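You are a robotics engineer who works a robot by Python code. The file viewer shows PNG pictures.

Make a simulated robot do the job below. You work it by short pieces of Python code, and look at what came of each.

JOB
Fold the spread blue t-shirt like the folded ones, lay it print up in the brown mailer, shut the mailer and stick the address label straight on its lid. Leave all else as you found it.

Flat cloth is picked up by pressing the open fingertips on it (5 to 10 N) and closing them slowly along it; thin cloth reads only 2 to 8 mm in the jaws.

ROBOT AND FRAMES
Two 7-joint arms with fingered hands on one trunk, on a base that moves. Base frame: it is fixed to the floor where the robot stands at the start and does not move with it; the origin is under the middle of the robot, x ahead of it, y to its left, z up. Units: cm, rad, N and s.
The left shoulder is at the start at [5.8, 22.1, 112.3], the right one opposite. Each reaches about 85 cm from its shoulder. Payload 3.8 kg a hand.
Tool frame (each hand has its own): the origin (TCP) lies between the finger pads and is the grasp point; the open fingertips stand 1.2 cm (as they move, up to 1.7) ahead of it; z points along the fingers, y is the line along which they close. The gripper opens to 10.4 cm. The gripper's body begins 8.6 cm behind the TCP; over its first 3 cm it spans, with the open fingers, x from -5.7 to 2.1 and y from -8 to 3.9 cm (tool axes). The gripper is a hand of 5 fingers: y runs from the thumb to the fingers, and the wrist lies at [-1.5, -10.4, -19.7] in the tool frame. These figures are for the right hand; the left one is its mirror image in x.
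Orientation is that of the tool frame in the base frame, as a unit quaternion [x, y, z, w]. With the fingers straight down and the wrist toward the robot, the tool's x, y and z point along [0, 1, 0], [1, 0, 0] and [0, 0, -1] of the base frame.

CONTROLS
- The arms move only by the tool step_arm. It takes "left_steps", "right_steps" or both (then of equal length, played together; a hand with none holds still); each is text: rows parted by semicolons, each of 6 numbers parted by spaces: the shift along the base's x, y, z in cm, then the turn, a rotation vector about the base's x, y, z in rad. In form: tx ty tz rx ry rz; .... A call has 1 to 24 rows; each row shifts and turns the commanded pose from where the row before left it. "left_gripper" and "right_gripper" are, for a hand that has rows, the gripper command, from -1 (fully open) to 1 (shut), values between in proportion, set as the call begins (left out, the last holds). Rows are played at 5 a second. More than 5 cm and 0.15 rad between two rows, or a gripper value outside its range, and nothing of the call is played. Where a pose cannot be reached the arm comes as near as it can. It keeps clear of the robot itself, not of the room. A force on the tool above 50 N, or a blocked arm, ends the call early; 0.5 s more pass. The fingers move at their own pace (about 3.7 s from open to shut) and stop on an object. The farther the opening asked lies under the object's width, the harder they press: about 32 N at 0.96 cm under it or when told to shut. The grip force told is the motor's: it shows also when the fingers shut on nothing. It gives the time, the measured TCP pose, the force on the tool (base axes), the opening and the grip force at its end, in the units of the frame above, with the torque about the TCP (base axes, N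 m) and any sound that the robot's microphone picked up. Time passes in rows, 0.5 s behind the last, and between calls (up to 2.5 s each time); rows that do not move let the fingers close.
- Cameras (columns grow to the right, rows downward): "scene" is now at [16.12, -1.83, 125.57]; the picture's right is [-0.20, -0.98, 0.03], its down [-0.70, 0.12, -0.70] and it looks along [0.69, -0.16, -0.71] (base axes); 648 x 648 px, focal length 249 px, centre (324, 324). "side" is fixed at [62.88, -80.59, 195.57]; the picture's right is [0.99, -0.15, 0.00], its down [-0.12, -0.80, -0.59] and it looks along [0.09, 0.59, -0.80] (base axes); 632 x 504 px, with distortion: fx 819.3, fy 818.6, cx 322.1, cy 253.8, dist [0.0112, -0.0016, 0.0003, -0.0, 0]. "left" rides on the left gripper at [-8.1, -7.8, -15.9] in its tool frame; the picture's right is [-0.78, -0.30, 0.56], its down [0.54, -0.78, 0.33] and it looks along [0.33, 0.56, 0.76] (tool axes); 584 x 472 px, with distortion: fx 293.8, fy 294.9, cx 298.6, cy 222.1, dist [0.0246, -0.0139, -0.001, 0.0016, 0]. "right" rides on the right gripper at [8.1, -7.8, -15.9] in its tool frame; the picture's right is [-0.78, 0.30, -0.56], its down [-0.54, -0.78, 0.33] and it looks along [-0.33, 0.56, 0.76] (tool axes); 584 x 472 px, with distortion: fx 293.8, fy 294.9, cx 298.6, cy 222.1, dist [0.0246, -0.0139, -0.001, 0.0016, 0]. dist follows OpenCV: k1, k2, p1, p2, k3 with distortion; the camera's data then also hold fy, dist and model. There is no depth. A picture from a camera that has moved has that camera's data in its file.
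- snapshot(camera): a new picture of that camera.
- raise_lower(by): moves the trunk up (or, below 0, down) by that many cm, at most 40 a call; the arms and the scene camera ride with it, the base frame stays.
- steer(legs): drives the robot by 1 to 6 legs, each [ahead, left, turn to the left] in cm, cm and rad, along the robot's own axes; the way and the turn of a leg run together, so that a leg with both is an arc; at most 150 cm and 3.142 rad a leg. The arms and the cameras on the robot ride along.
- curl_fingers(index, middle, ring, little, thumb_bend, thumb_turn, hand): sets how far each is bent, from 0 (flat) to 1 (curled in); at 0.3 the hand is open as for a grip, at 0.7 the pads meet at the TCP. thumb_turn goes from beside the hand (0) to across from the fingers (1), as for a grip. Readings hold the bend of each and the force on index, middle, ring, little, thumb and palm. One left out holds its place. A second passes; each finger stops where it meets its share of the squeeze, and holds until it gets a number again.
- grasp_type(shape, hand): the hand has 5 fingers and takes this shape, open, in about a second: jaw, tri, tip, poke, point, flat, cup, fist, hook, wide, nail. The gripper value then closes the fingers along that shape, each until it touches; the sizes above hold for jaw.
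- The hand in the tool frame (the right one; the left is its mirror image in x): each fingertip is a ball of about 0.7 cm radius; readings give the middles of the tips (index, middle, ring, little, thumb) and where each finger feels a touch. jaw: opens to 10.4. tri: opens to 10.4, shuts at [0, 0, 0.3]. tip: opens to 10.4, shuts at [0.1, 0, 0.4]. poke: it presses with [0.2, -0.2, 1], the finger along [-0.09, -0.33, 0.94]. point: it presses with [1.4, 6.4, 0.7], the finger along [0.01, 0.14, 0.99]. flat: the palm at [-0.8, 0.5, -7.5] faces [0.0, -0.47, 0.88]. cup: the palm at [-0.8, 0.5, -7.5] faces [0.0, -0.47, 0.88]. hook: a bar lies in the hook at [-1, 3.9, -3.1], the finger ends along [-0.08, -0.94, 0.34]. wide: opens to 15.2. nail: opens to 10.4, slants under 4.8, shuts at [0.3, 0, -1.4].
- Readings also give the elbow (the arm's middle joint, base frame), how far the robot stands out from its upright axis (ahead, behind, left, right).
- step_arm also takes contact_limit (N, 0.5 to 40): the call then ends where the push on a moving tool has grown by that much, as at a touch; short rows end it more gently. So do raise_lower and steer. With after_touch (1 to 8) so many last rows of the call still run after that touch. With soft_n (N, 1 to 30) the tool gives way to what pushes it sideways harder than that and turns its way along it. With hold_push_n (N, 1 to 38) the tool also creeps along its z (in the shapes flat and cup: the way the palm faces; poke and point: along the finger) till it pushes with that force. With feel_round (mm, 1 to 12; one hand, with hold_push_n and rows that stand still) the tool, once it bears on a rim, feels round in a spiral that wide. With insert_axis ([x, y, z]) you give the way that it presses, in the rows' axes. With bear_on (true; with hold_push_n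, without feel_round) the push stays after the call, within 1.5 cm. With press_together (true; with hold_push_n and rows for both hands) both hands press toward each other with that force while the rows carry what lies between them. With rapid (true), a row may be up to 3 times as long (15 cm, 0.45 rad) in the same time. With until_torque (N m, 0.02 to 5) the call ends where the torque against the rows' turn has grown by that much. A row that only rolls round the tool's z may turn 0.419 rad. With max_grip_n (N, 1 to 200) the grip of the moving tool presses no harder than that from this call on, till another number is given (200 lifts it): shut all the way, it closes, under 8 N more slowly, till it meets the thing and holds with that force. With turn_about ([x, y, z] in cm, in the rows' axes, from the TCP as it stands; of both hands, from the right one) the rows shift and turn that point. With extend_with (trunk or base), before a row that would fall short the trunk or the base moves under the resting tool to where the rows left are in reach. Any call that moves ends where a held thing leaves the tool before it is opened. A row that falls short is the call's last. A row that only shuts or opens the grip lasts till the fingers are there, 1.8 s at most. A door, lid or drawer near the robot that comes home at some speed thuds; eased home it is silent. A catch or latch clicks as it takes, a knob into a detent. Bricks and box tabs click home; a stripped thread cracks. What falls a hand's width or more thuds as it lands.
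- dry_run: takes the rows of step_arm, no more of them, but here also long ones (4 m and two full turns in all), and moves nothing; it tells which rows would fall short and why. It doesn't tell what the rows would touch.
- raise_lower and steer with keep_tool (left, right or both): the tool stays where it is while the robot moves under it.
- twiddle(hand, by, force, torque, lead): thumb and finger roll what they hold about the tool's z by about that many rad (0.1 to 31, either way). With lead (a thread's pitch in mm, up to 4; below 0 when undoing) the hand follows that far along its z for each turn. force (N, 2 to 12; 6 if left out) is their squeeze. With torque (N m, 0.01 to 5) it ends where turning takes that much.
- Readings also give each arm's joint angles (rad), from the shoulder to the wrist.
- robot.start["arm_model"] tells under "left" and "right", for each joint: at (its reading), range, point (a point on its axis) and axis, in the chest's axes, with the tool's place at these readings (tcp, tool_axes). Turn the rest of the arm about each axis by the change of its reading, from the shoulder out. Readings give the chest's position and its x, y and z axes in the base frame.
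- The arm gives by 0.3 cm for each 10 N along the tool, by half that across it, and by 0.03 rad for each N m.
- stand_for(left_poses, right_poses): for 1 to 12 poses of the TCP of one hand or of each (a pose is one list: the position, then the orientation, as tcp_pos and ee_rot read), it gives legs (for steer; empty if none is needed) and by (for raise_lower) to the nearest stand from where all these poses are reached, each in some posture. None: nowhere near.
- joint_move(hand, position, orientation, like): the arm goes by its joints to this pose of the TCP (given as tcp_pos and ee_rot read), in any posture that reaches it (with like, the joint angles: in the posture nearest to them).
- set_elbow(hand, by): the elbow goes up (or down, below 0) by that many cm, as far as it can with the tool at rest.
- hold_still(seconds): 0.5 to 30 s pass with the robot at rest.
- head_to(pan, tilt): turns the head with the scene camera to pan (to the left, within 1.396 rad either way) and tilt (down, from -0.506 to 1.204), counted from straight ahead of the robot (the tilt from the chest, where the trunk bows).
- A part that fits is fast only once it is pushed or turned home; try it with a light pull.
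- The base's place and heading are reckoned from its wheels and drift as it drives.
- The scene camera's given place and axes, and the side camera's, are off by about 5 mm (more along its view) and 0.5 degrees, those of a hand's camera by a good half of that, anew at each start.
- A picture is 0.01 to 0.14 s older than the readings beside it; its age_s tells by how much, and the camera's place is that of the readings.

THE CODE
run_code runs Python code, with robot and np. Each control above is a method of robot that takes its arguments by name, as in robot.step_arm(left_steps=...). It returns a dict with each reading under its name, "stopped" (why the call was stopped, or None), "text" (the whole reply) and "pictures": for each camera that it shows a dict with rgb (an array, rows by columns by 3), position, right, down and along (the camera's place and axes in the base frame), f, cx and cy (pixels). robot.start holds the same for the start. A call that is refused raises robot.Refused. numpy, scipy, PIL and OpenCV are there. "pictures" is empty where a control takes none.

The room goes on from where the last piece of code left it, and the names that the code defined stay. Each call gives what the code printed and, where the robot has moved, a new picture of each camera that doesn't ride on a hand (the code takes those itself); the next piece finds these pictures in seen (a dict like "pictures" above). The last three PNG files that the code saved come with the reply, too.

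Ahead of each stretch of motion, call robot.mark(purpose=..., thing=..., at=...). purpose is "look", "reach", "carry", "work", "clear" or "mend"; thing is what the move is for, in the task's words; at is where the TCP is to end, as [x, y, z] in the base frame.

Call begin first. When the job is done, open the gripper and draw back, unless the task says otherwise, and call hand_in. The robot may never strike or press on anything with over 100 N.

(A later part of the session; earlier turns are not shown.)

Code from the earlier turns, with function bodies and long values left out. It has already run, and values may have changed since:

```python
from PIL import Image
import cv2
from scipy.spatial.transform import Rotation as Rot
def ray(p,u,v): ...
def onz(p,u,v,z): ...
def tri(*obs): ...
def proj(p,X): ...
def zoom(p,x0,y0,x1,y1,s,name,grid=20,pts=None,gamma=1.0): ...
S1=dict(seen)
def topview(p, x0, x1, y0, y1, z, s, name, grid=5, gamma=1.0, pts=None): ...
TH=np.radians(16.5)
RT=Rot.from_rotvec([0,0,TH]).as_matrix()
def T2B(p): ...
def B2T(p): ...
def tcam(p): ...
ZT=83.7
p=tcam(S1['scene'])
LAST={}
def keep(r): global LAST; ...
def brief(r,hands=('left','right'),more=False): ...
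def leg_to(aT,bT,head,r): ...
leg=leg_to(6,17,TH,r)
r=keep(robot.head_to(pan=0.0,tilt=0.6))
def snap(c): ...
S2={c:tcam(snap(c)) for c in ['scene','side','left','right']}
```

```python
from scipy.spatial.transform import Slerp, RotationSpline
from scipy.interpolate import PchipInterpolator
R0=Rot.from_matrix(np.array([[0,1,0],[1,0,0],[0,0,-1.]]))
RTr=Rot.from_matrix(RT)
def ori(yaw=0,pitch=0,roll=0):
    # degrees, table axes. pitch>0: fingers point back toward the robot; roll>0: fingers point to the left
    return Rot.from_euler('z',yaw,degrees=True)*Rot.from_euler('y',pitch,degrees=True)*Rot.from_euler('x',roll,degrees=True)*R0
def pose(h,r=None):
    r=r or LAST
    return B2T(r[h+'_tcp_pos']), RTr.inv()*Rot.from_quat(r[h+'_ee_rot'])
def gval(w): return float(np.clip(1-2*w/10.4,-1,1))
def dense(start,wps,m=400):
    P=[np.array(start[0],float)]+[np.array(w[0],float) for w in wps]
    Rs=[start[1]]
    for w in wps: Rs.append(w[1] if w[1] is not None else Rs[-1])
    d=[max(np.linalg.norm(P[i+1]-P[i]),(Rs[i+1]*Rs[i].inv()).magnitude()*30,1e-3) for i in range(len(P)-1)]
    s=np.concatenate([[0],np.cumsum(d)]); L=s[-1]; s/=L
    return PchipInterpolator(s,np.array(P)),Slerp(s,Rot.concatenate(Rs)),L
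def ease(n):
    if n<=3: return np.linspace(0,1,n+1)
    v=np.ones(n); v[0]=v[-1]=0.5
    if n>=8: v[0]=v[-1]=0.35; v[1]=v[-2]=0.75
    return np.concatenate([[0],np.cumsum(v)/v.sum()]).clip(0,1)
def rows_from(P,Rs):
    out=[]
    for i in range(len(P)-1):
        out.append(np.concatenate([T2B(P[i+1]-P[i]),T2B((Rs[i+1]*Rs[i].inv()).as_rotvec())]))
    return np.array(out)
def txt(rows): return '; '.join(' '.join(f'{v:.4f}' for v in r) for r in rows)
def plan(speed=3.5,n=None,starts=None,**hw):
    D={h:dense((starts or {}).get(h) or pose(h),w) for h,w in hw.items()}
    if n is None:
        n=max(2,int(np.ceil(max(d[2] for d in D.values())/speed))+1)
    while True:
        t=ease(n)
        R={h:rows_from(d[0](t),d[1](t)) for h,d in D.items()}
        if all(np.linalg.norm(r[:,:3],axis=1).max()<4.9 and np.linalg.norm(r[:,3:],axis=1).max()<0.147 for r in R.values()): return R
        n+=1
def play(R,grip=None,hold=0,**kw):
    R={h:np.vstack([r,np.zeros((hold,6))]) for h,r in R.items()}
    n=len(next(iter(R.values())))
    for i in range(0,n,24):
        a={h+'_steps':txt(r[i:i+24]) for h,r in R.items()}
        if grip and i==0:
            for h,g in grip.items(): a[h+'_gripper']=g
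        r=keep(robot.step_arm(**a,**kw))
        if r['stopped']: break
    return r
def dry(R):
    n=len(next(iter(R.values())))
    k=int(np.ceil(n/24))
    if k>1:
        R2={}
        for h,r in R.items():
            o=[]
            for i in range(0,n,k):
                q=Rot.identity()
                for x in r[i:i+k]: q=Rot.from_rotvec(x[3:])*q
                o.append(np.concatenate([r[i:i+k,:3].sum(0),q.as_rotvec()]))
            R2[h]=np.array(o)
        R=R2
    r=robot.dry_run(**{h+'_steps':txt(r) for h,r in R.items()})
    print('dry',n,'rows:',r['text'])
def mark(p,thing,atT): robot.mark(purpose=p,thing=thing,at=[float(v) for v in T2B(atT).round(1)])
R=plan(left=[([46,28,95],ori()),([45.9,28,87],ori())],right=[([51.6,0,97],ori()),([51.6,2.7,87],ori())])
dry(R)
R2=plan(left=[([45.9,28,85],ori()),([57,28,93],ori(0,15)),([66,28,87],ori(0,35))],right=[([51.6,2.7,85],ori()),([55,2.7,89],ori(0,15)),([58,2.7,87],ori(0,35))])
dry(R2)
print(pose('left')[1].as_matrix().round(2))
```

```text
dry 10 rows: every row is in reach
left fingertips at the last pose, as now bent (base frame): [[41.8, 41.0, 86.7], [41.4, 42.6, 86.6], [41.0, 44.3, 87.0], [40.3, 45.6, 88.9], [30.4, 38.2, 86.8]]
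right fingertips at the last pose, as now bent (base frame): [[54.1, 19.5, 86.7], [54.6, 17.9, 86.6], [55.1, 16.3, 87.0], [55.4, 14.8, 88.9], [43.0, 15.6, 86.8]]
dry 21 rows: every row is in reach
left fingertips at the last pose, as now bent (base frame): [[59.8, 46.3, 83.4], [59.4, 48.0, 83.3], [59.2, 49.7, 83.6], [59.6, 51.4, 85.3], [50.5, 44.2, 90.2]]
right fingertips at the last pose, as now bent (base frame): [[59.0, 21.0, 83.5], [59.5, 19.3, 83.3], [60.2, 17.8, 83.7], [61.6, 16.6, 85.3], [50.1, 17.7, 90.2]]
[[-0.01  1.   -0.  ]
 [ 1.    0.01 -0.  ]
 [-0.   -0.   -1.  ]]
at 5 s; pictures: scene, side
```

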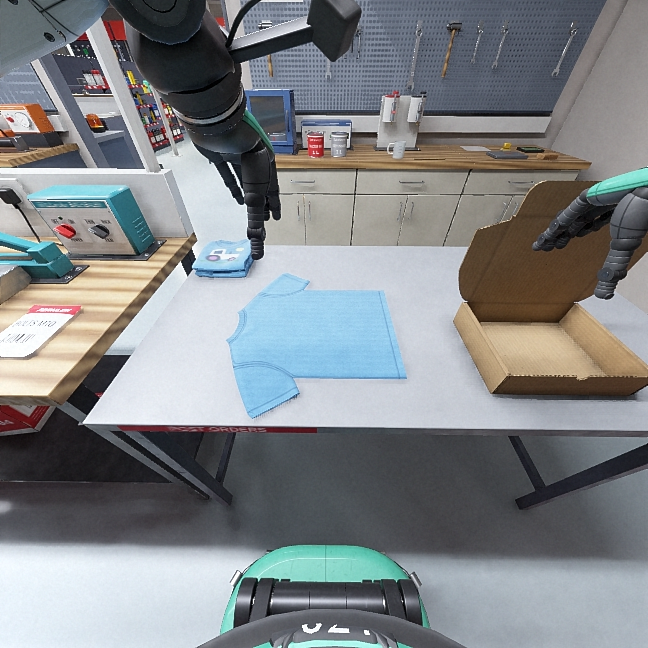

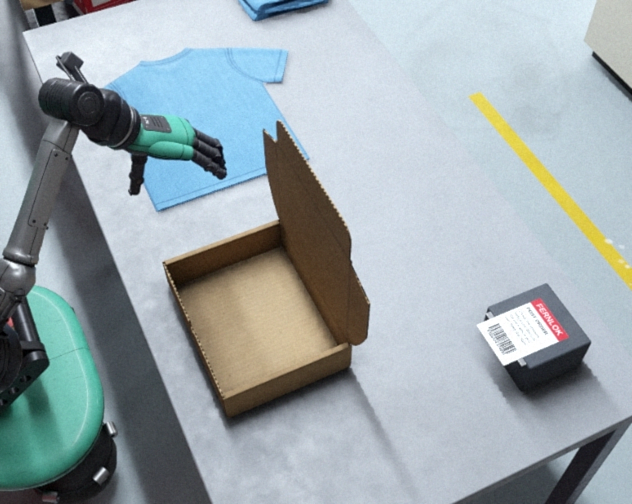

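```python
mark('reach','blue t-shirt (near sleeve and hem corner)',[45.9,28,87])
r=play(R,grip={'left':gval(3.6),'right':gval(3.6)},hold=2); brief(r,more=True)
def tipsT(h,r=None):
    r=r or LAST
    p,Q=pose(h,r); return p+Q.apply(np.array(r[h+'_fingertips']))
def hands(name='h.png',s=1):
    global HP
    HP={c:tcam(snap(c)) for c in ['left','right']}
    im=np.hstack([HP['left']['rgb'],HP['right']['rgb']])
    if s!=1: im=cv2.resize(im,None,fx=s,fy=s,interpolation=cv2.INTER_CUBIC)
    Image.fromarray(im).save(name)
hands()
for h in ['left','right']: print(tipsT(h).round(2))
a=topview(HP['left'],38,62,15,42,ZT,20,None,grid=2,pts=tipsT('left'))
b=topview(HP['right'],38,62,-8,19,ZT,20,None,grid=2,pts=tipsT('right'))
Image.fromarray(np.hstack([a,b])).save('a.png')
```

```text
t 7.7 stopped: None
  left tcpT [45.91 27.96 86.94] F_T [ 0.1 -0.4  0.4] w 3.62 gf 0.1 ff [0.0, 0.0, 0.0, 0.0, 0.0, 0.1]
     tips [[-0.55, 2.52, 0.41], [1.11, 2.46, 0.38], [2.69, 2.59, 0.07], [4.19, 2.81, -1.16], [0.0, -2.52, 0.34]] q [1.573, 0.997, -1.63, 2.47, 0.707, -1.475, 1.531] elbowT [ 29.  62. 109.]
  right tcpT [51.54  2.7  86.97] F_T [-0.2 -0.   0.1] w 3.6 gf 0.1 ff [0.0, 0.0, 0.0, 0.1, 0.1, 0.0]
     tips [[0.65, 2.5, 0.37], [-1.09, 2.59, 0.43], [-2.71, 2.47, -0.02], [-4.32, 2.81, -1.31], [0.04, -2.66, 0.34]] q [0.881, 0.906, -0.876, 2.309, -2.555, 1.573, -2.063] elbowT [ 26. -27.  98.]
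  > left_mean force: [0.35, -0.48, 0.33]
  > right_mean force: [0.18, 0.47, 0.14]
  > left joints allow a turn about the tool's z of: [4.363, -1.396]
  > right joints allow a turn about the tool's z of: [5.236, -0.698]
[[48.43 27.42 86.54]
 [48.37 29.08 86.57]
 [48.5  30.66 86.88]
 [48.71 32.15 88.12]
 [43.39 27.96 86.59]]
[[54.04  3.36 86.6 ]
 [54.13  1.62 86.54]
 [54.01 -0.   86.99]
 [54.36 -1.61 88.28]
 [48.88  2.74 86.63]]
at 8 s; pictures: scene, side, h.png, a.png
```

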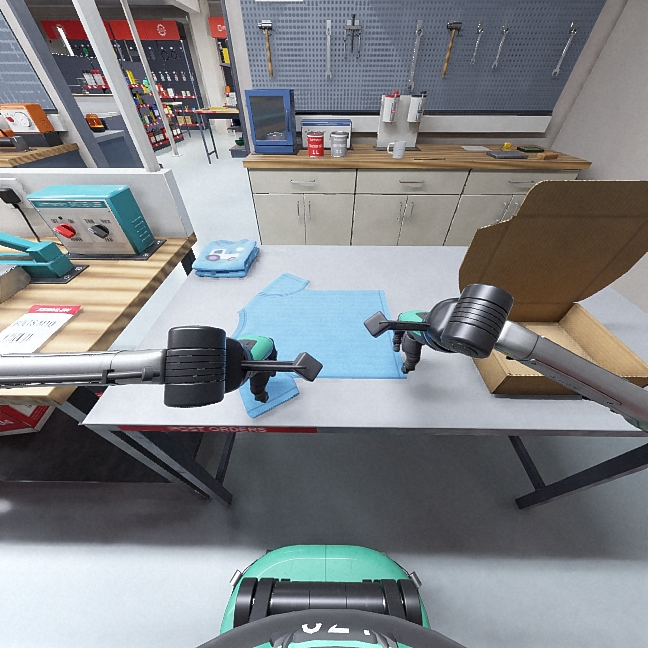

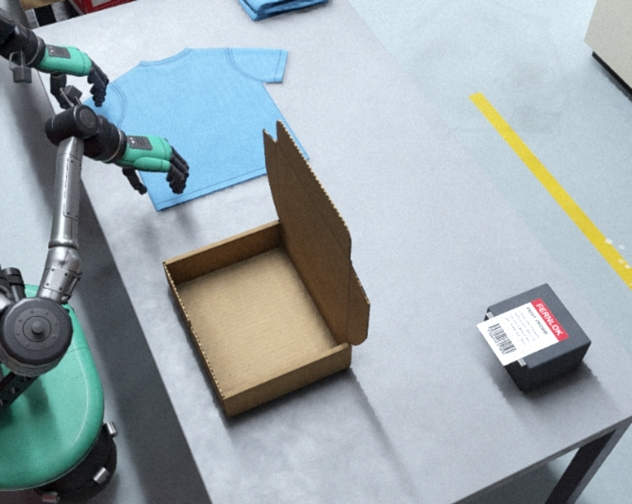

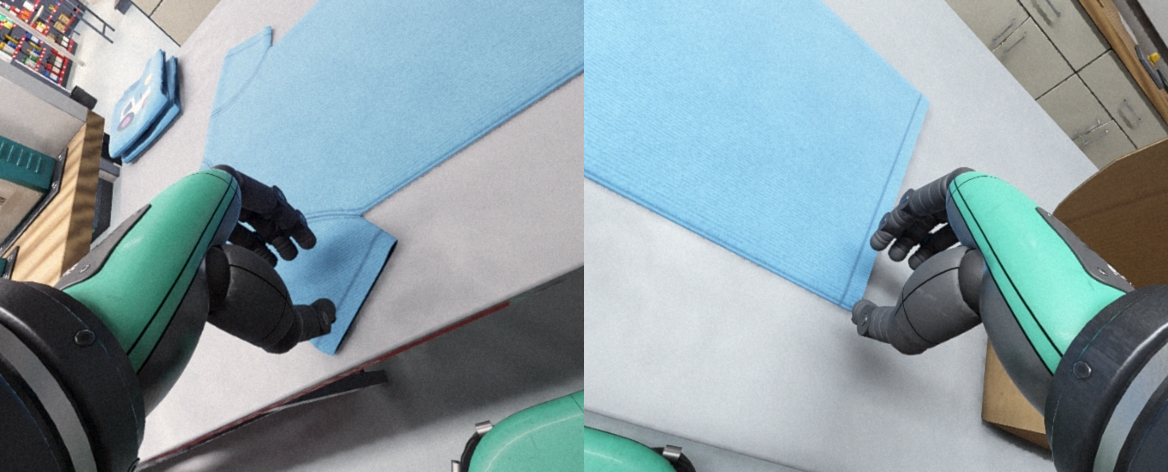

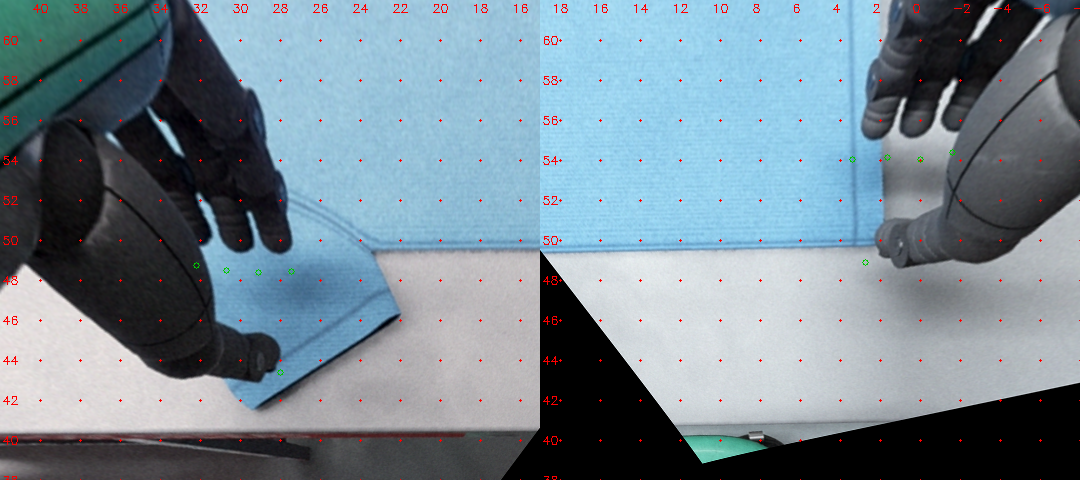

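```python
def crop(p,c,hw,s,pts=None,gamma=0.7,grid=20):
    u,v=proj(p,c)[0]; H,W=p['rgb'].shape[:2]
    x0=int(np.clip(u-hw,0,W-2*hw)); y0=int(np.clip(v-hw,0,H-2*hw))
    zoom(p,x0,y0,x0+2*hw,y0+2*hw,s,'/tmp/_z.png',grid=grid,pts=pts,gamma=gamma)
    return np.array(Image.open('/tmp/_z.png'))
a=crop(HP['left'],pose('left')[0],80,4,tipsT('left')); b=crop(HP['right'],pose('right')[0],80,4,tipsT('right'))
Image.fromarray(np.hstack([a,b])).save('a.png')
SC=tcam(seen['scene']);SD=tcam(seen['side'])
a=crop(SC,pose('left')[0],40,8,tipsT('left')); b=crop(SC,pose('right')[0],40,8,tipsT('right'))
Image.fromarray(np.hstack([a,b])).save('b.png')
a=crop(SD,pose('left')[0],40,8,tipsT('left')); b=crop(SD,pose('right')[0],40,8,tipsT('right'))
Image.fromarray(np.hstack([a,b])).save('c.png')
```

```text
at 8 s; pictures: b.png, _z.png, c.png
```

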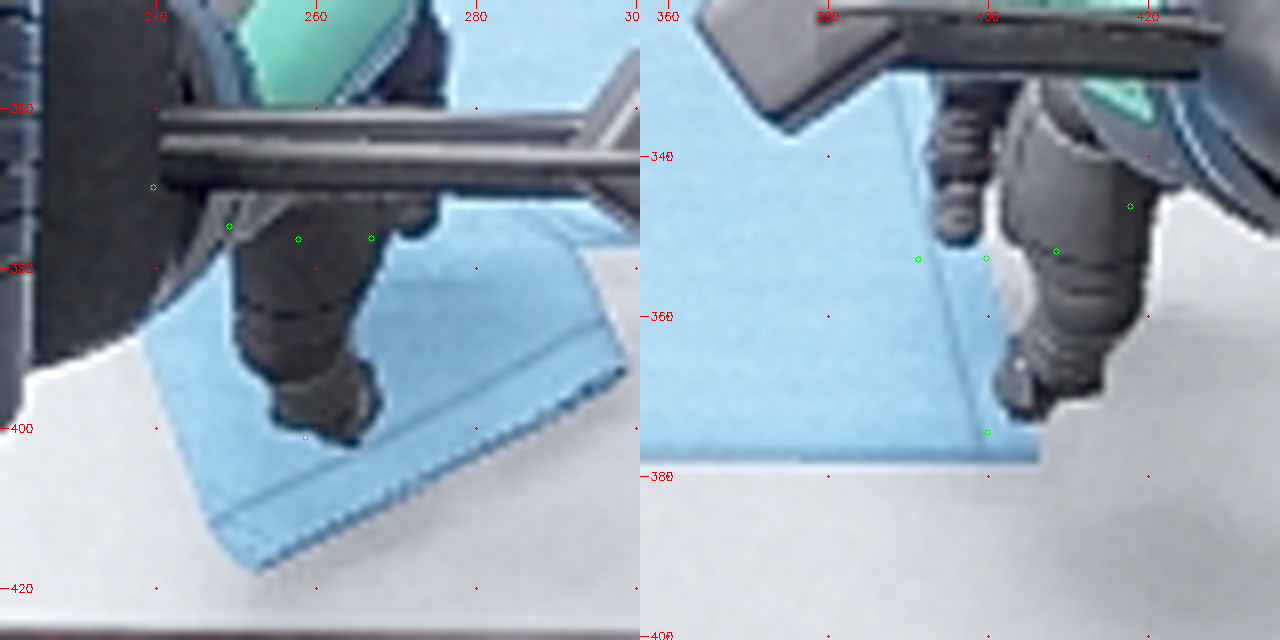

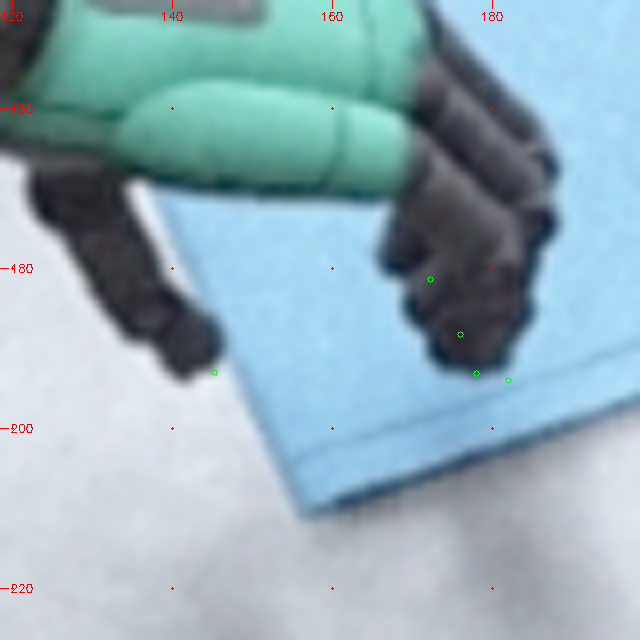

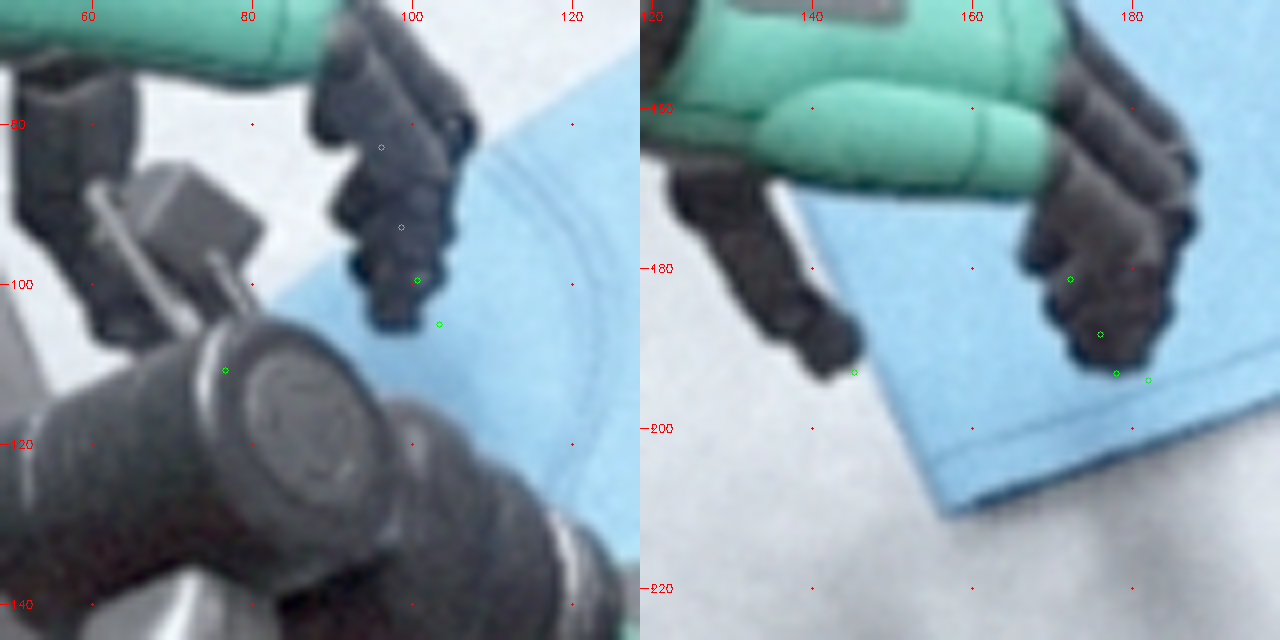

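```python
def zoom(p,x0,y0,x1,y1,s,name=None,grid=20,pts=None,gamma=1.0):
    im=p['rgb'][y0:y1,x0:x1]
    if gamma!=1.0: im=(255*(im/255.)**gamma).astype(np.uint8)
    im=cv2.resize(im,None,fx=s,fy=s,interpolation=cv2.INTER_CUBIC).copy()
    if grid:
        for x in range((x0//grid+1)*grid,x1,grid):
            X=int((x-x0+0.5)*s); cv2.putText(im,str(x),(X-12,12),0,0.38,(255,0,0),1)
        for y in range((y0//grid+1)*grid,y1,grid):
            Y=int((y-y0+0.5)*s); cv2.putText(im,str(y),(2,Y+4),0,0.38,(255,0,0),1)
        for x in range((x0//grid+1)*grid,x1,grid):
            for y in range((y0//grid+1)*grid,y1,grid):
                cv2.circle(im,(int((x-x0+0.5)*s),int((y-y0+0.5)*s)),1,(255,0,0),-1)
    if pts is not None:
        for u,v in proj(p,pts):
            if abs(u)<5000 and abs(v)<5000: cv2.circle(im,(int((u-x0+0.5)*s),int((v-y0+0.5)*s)),3,(0,255,0),1)
    if name: Image.fromarray(im).save(name)
    return im
def crop(p,c,hw,s,pts=None,gamma=0.7,grid=20):
    u,v=proj(p,c)[0]; H,W=p['rgb'].shape[:2]
    x0=int(np.clip(u-hw,0,W-2*hw)); y0=int(np.clip(v-hw,0,H-2*hw))
    return zoom(p,x0,y0,x0+2*hw,y0+2*hw,s,None,grid=grid,pts=pts,gamma=gamma)
def save(name,*ims): Image.fromarray(np.hstack(ims)).save(name)
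save('a.png',crop(HP['left'],pose('left')[0],80,4,tipsT('left')),crop(HP['right'],pose('right')[0],80,4,tipsT('right')))
```

```text
at 8 s; pictures: a.png
```

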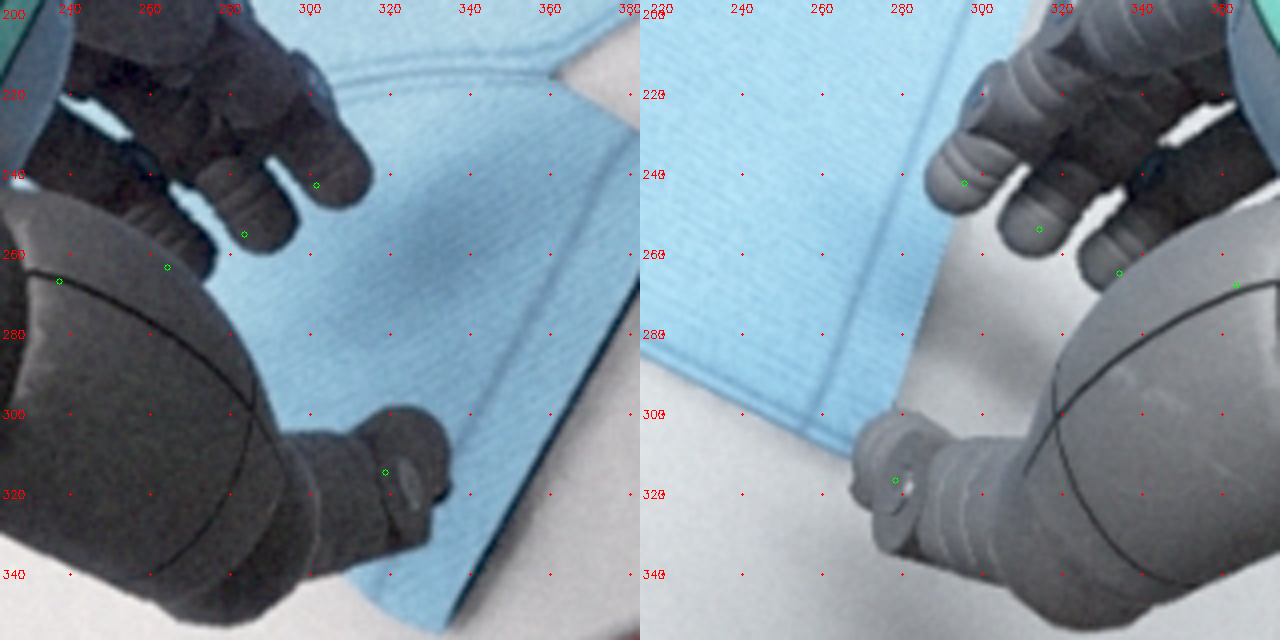

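```python
def hcam(c):
    p=tcam(snap(c))
    if c=='left': p['cx']+=4; p['cy']-=2
    if c=='right': p['cx']-=1.5; p['cy']-=0.5
    return p
def hands(name='h.png',s=1):
    global HP
    HP={c:hcam(c) for c in ['left','right']}
    im=np.hstack([HP['left']['rgb'],HP['right']['rgb']])
    if s!=1: im=cv2.resize(im,None,fx=s,fy=s,interpolation=cv2.INTER_CUBIC)
    if name: Image.fromarray(im).save(name)
def Z(n): return txt(np.zeros((n,6)))
mark('reach','blue t-shirt (near sleeve and hem corner)',[45.6,28.3,85])
R=plan(n=3,left=[([45.6,28.3,85.7],ori())],right=[([52.05,4.3,85.7],ori())])
r=play(R); brief(r)
r=keep(robot.step_arm(left_steps=Z(5),right_steps=Z(5),hold_push_n=6)); brief(r,more=True)
hands()
```

```text
t 8.8 stopped: None
  left tcpT [45.55 28.35 85.72] F_T [ 0.3 -0.2  0.3] w 3.62 gf 0.1 ff [0.1, 0.0, 0.1, 0.0, 0.0, 0.1]
  right tcpT [52.09  4.26 85.71] F_T [-0.   0.2  0. ] w 3.6 gf 0.0 ff [0.1, 0.0, 0.0, 0.0, 0.0, 0.0]
  > left joints allow a turn about the tool's z of: [4.363, -1.396]
  > right joints allow a turn about the tool's z of: [5.236, -0.873]
t 10.2 stopped: None
  left tcpT [45.6  28.39 84.67] F_T [-0.1 -0.2  0.2] w 3.62 gf 0.1 ff [0.0, 0.1, 0.0, 0.0, 0.0, 0.0]
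     tips [[-0.55, 2.52, 0.41], [1.11, 2.46, 0.38], [2.69, 2.59, 0.07], [4.19, 2.81, -1.16], [0.0, -2.52, 0.34]] q [1.524, 1.009, -1.665, 2.459, 0.639, -1.442, 1.538] elbowT [ 29.  62. 108.]
  right tcpT [52.09  4.34 84.49] F_T [ 0.1  0.1 -0.1] w 3.6 gf 0.0 ff [0.0, 0.0, 0.1, 0.1, 0.0, 0.0]
     tips [[0.65, 2.5, 0.37], [-1.09, 2.59, 0.43], [-2.71, 2.47, -0.02], [-4.32, 2.81, -1.31], [0.04, -2.66, 0.34]] q [0.871, 0.846, -0.942, 2.255, -2.637, 1.546, -2.046] elbowT [ 27. -26.  97.]
  > left_mean force: [0.2, -0.19, 0.28]
  > right_mean force: [0.21, 0.17, -0.11]
  > left joints allow a turn about the tool's z of: [4.363, -1.396]
  > right joints allow a turn about the tool's z of: [5.236, -0.873]
at 10 s; pictures: scene, side, h.png
```

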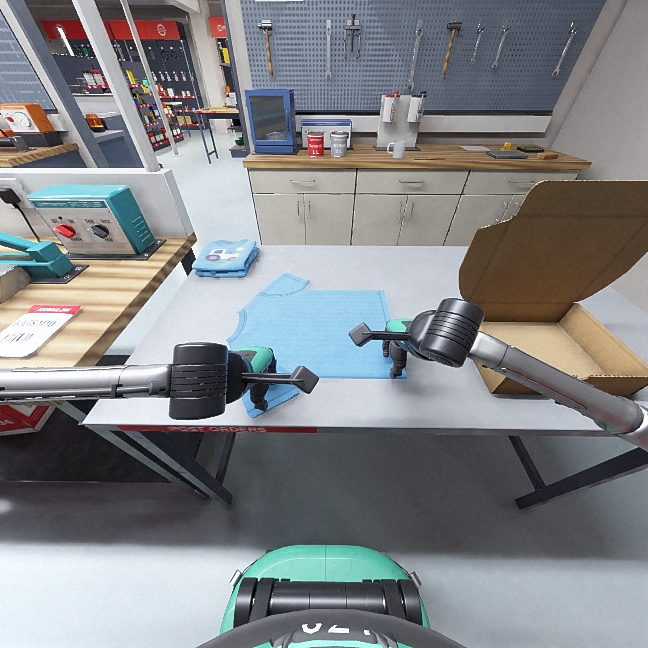

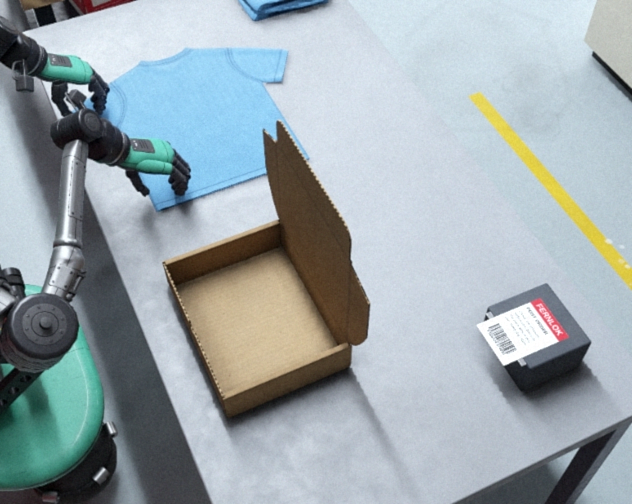

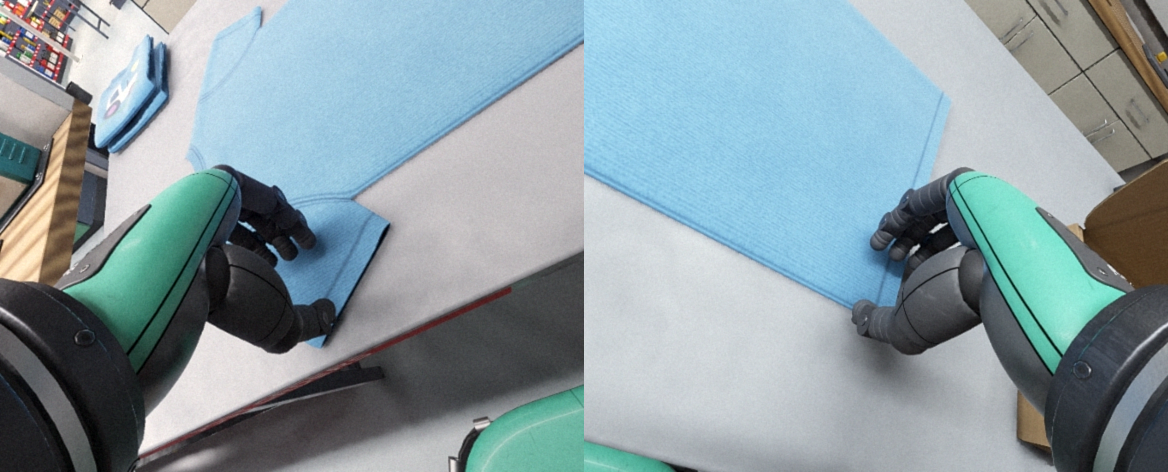

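```python
r=keep(robot.step_arm(left_steps=Z(6),right_steps=Z(6),hold_push_n=6)); brief(r,more=True)
hands(None)
save('a.png',crop(HP['left'],pose('left')[0],80,4,tipsT('left')),crop(HP['right'],pose('right')[0],80,4,tipsT('right')))
```

```text
t 11.7 stopped: None
  left tcpT [45.58 28.32 83.38] F_T [0.  0.5 2.4] w 3.65 gf 0.1 ff [0.0, 0.0, 0.1, 0.0, 0.0, 0.1]
     tips [[-0.55, 2.52, 0.41], [1.11, 2.46, 0.38], [2.69, 2.59, 0.07], [4.19, 2.81, -1.16], [0.04, -2.6, 0.24]] q [1.494, 1.002, -1.684, 2.443, 0.592, -1.428, 1.548] elbowT [ 29.  62. 108.]
  right tcpT [52.11  4.34 82.98] F_T [0.1 0.2 1.3] w 3.6 gf 0.1 ff [0.0, 0.0, 0.1, 0.1, 0.1, 0.0]
     tips [[0.65, 2.5, 0.37], [-1.09, 2.59, 0.43], [-2.71, 2.47, -0.02], [-4.32, 2.81, -1.31], [0.04, -2.66, 0.34]] q [0.848, 0.85, -0.965, 2.238, -2.67, 1.51, -2.037] elbowT [ 26. -26.  97.]
  > left_mean force: [0.07, -0.13, 0.49]
  > right_mean force: [0.2, 0.17, 0.06]
  > left joints allow a turn about the tool's z of: [4.363, -1.396]
  > right joints allow a turn about the tool's z of: [5.236, -0.873]
at 12 s; pictures: scene, side, a.png
```

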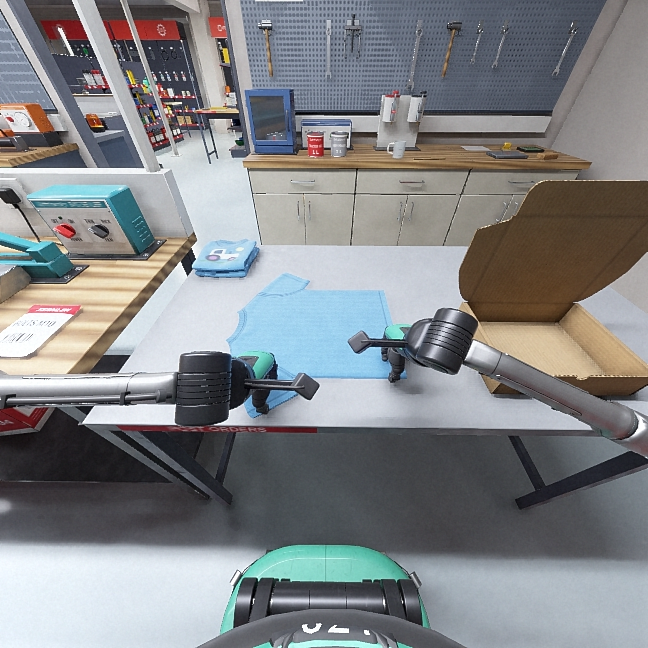

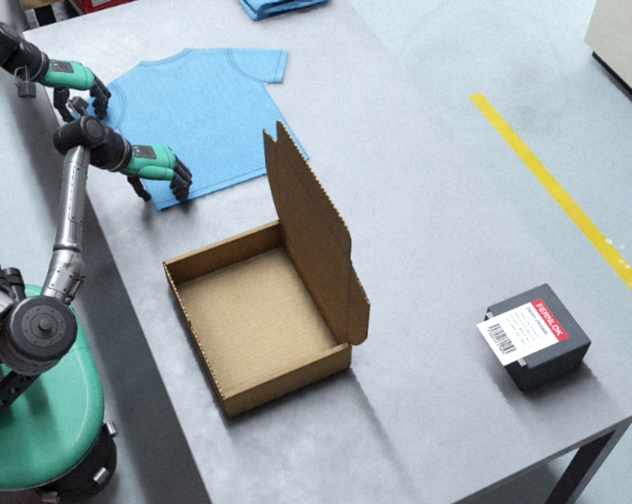

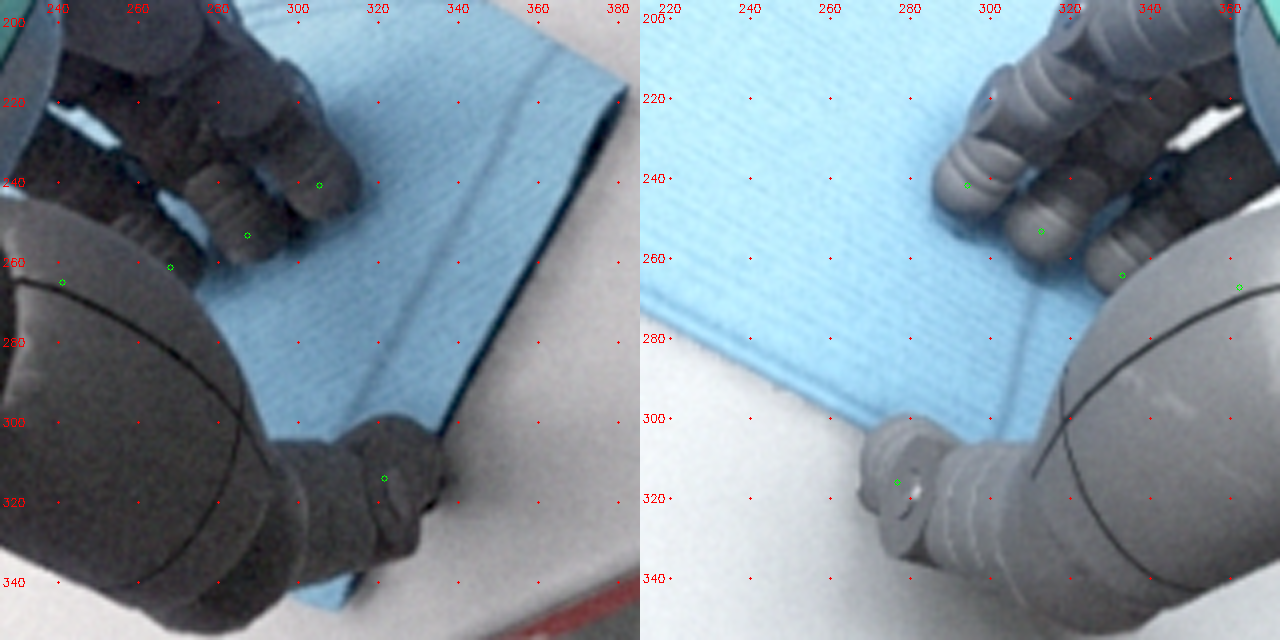

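```python
mark('work','blue t-shirt (pinch near side)',[45.6,28.3,83])
r=keep(robot.step_arm(left_steps=Z(4),right_steps=Z(4),hold_push_n=6)); brief(r)
r=keep(robot.step_arm(left_steps=Z(9),right_steps=Z(9),hold_push_n=6,left_gripper=1,right_gripper=1)); brief(r,more=True)
hands(None)
save('a.png',crop(HP['left'],pose('left')[0],80,4,tipsT('left')),crop(HP['right'],pose('right')[0],80,4,tipsT('right')))
```

```text
t 13.0 stopped: None
  left tcpT [45.59 28.32 83.38] F_T [0.1 1.1 7.5] w 3.52 gf 0.1 ff [0.1, 0.0, 0.0, 0.0, 0.1, 0.1]
  right tcpT [52.15  4.34 82.89] F_T [ 0.  -0.3  6.8] w 3.62 gf 0.0 ff [0.0, 0.1, 0.1, 0.0, 0.0, 0.0]
  > left_mean force: [-0.07, 0.7, 5.58]
  > right_mean force: [0.36, -0.03, 4.25]
  > left joints allow a turn about the tool's z of: [4.363, -1.396]
  > right joints allow a turn about the tool's z of: [0.698, -0.873]
t 16.9 stopped: None
  left tcpT [45.54 28.28 83.35] F_T [-1.2  0.6  7.9] w 0.0 gf 31.9 ff [0.0, 0.1, 0.0, 0.0, 0.0, 0.0]
     tips [[-0.68, 0.32, 0.39], [1.03, 0.13, 0.39], [2.67, -0.12, -0.01], [4.2, 0.09, -1.25], [0.03, -0.85, 0.39]] q [1.489, 1.0, -1.682, 2.442, 0.59, -1.428, 1.546] elbowT [ 29.  62. 107.]
  right tcpT [52.01  4.34 82.97] F_T [0.1 1.  4.2] w 0.0 gf 32.0 ff [0.0, 0.0, 0.0, 0.0, 0.0, 0.0]
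     tips [[0.62, 0.47, 0.45], [-0.79, 0.22, 0.34], [-2.67, 0.06, 0.12], [-4.29, 0.27, -1.19], [0.03, -0.7, 0.39]] q [0.848, 0.852, -0.965, 2.239, -2.67, 1.506, -2.035] elbowT [ 26. -26.  97.]
  > left_mean force: [0.03, 0.23, 5.61]
  > right_mean force: [-0.87, -0.02, 5.96]
  > left joints allow a turn about the tool's z of: [4.363, -1.396]
  > right joints allow a turn about the tool's z of: [0.698, -0.873]
at 17 s; pictures: scene, side, a.png
```

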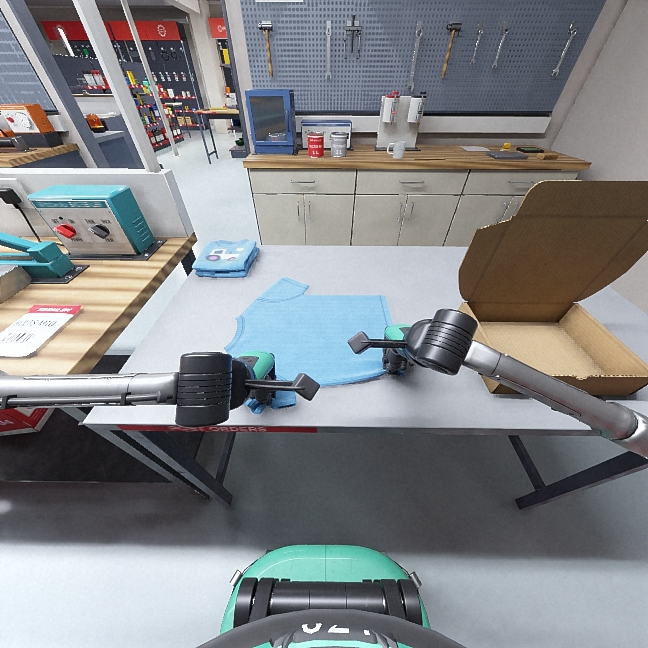

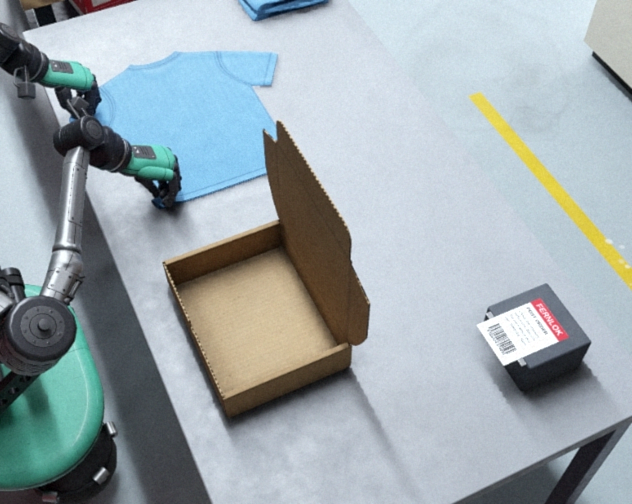

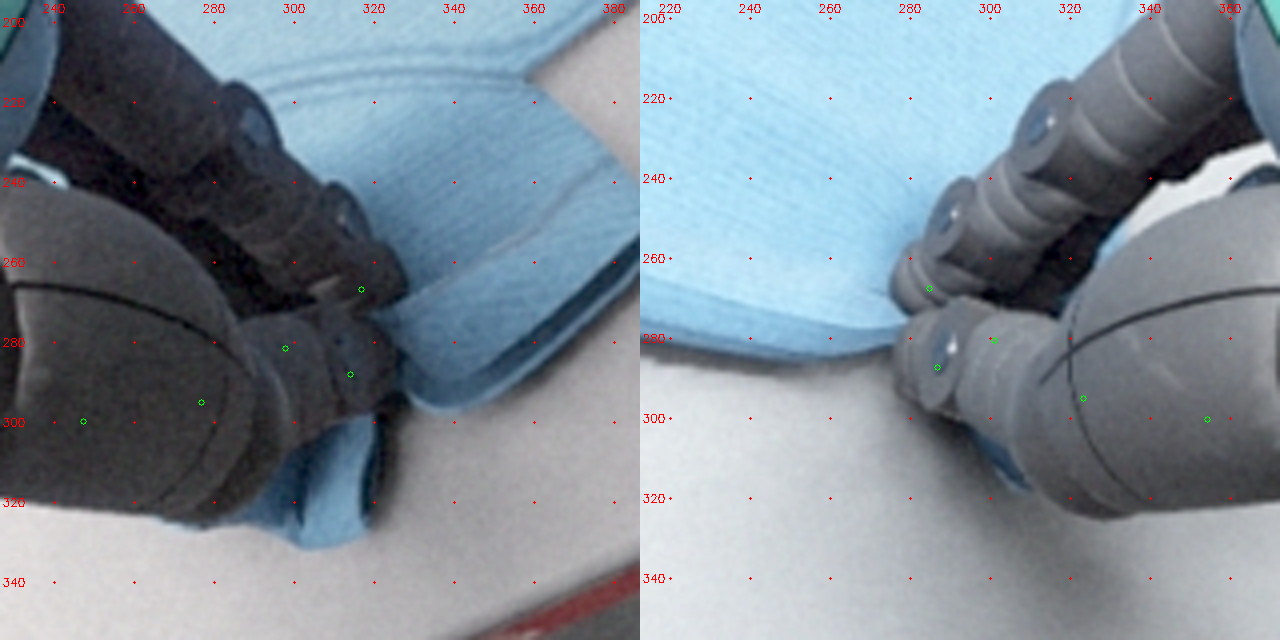

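```python
ZT=82.1
def scam(p=None):
    p=tcam(p or snap('scene')); p['position']=p['position']+np.array([0,0.9,-1.6]); return p
def dcam(p=None):
    p=tcam(p or snap('side')); p['position']=p['position']+np.array([0.5,0.3,-1.6]); return p
SA=scam()
topview(SA,35,95,-8,48,ZT,14,'a.png',pts=np.vstack([tipsT('left'),tipsT('right')]))
mark('work','blue t-shirt (fold near side)',[48,28.3,88.5])
R=plan(n=5,left=[([46.2,28.3,86],ori(0,2)),([48,28.3,88.8],ori(0,6))],right=[([52.2,4.3,84.5],ori(0,2)),([52.8,4.3,85.6],ori(0,6))])
r=play(R); brief(r)
hands()
```

```text
t 18.3 stopped: None
  left tcpT [47.96 28.38 88.59] F_T [ 0.  -0.2 -0.2] w 0.0 gf 32.2 ff [0.1, 0.0, 0.0, 0.0, 0.1, 0.0]
  right tcpT [52.88  4.31 85.31] F_T [-0.1  0.1 -0.2] w 0.0 gf 32.2 ff [0.1, 0.0, 0.0, 0.0, 0.0, 0.0]
  > left joints allow a turn about the tool's z of: [4.189, -1.745]
  > right joints allow a turn about the tool's z of: [5.236, -0.698]
at 18 s; pictures: scene, side, a.png, h.png
```

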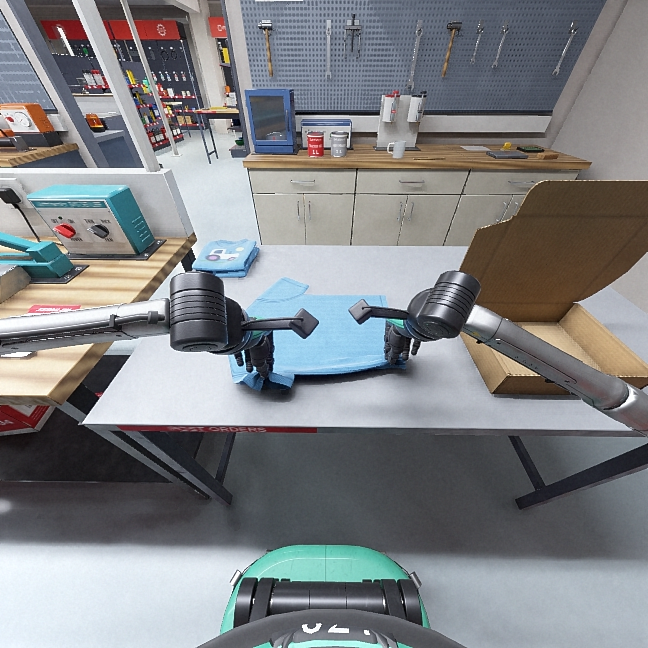

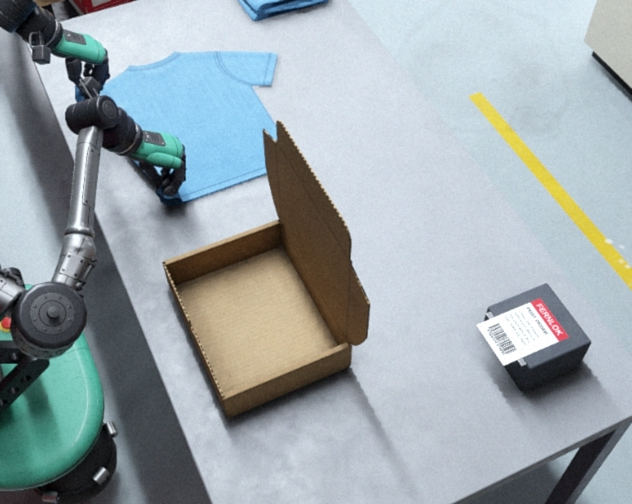

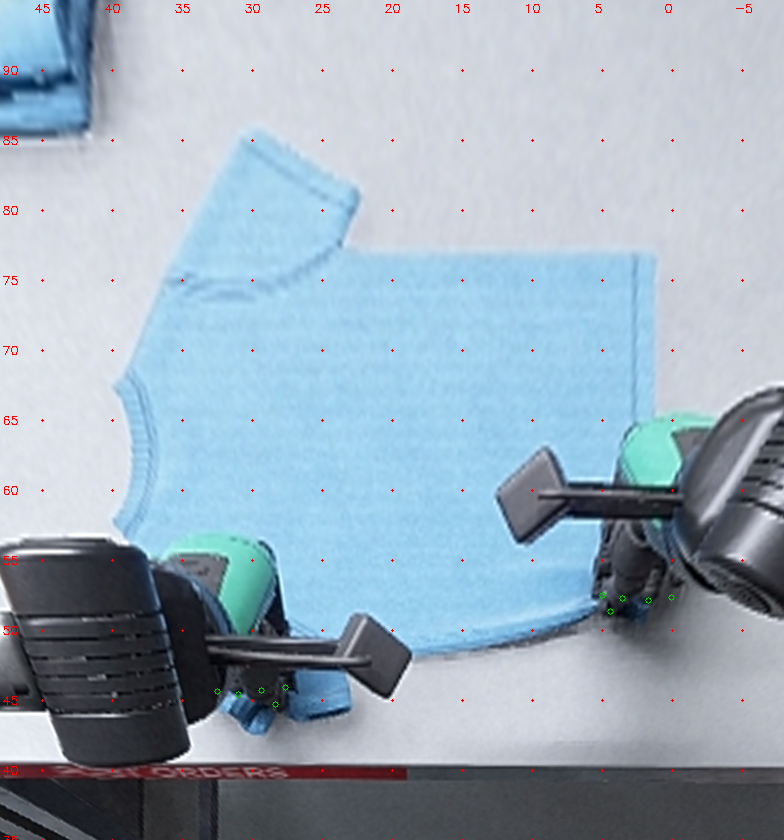

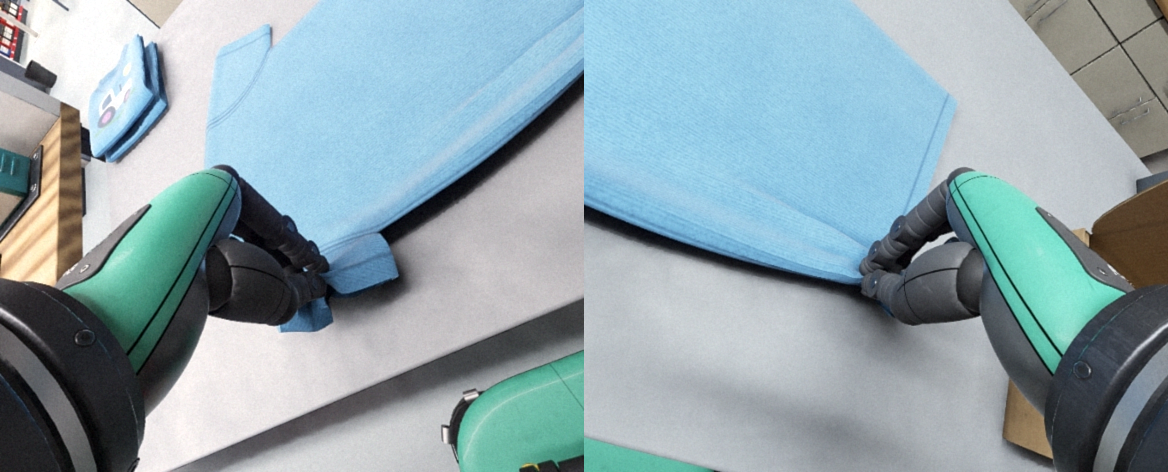

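```python
mark('work','blue t-shirt (fold near side)',[63.6,28.3,85.2])
R=plan(n=14,left=[([51,28.3,91.6],ori(0,11)),([55.5,28.3,93],ori(0,17)),([60.5,28.3,90.8],ori(0,23)),([63.6,28.3,85.4],ori(0,27))],
            right=[([54,4.3,87.0],ori(0,11)),([55.8,4.3,87.9],ori(0,17)),([57.6,4.3,86.9],ori(0,23)),([58.2,4.3,84.8],ori(0,27))])
r=play(R); brief(r)
hands()
SA=scam(); topview(SA,35,95,-8,48,ZT+0.3,14,'a.png',pts=np.vstack([tipsT('left'),tipsT('right')]))
```

```text
t 21.7 stopped: None
  left tcpT [63.69 28.27 85.33] F_T [0. 0. 0.] w 0.0 gf 32.2 ff [0.1, 0.1, 0.0, 0.0, 0.1, 0.1]
  right tcpT [58.17  4.3  84.75] F_T [-0.   0.2 -0.3] w 0.0 gf 32.1 ff [0.0, 0.0, 0.0, 0.0, 0.0, 0.1]
  > left joints allow a turn about the tool's z of: [1.396, -1.396]
  > right joints allow a turn about the tool's z of: [1.745, -0.524]
at 22 s; pictures: scene, side, h.png, a.png
```

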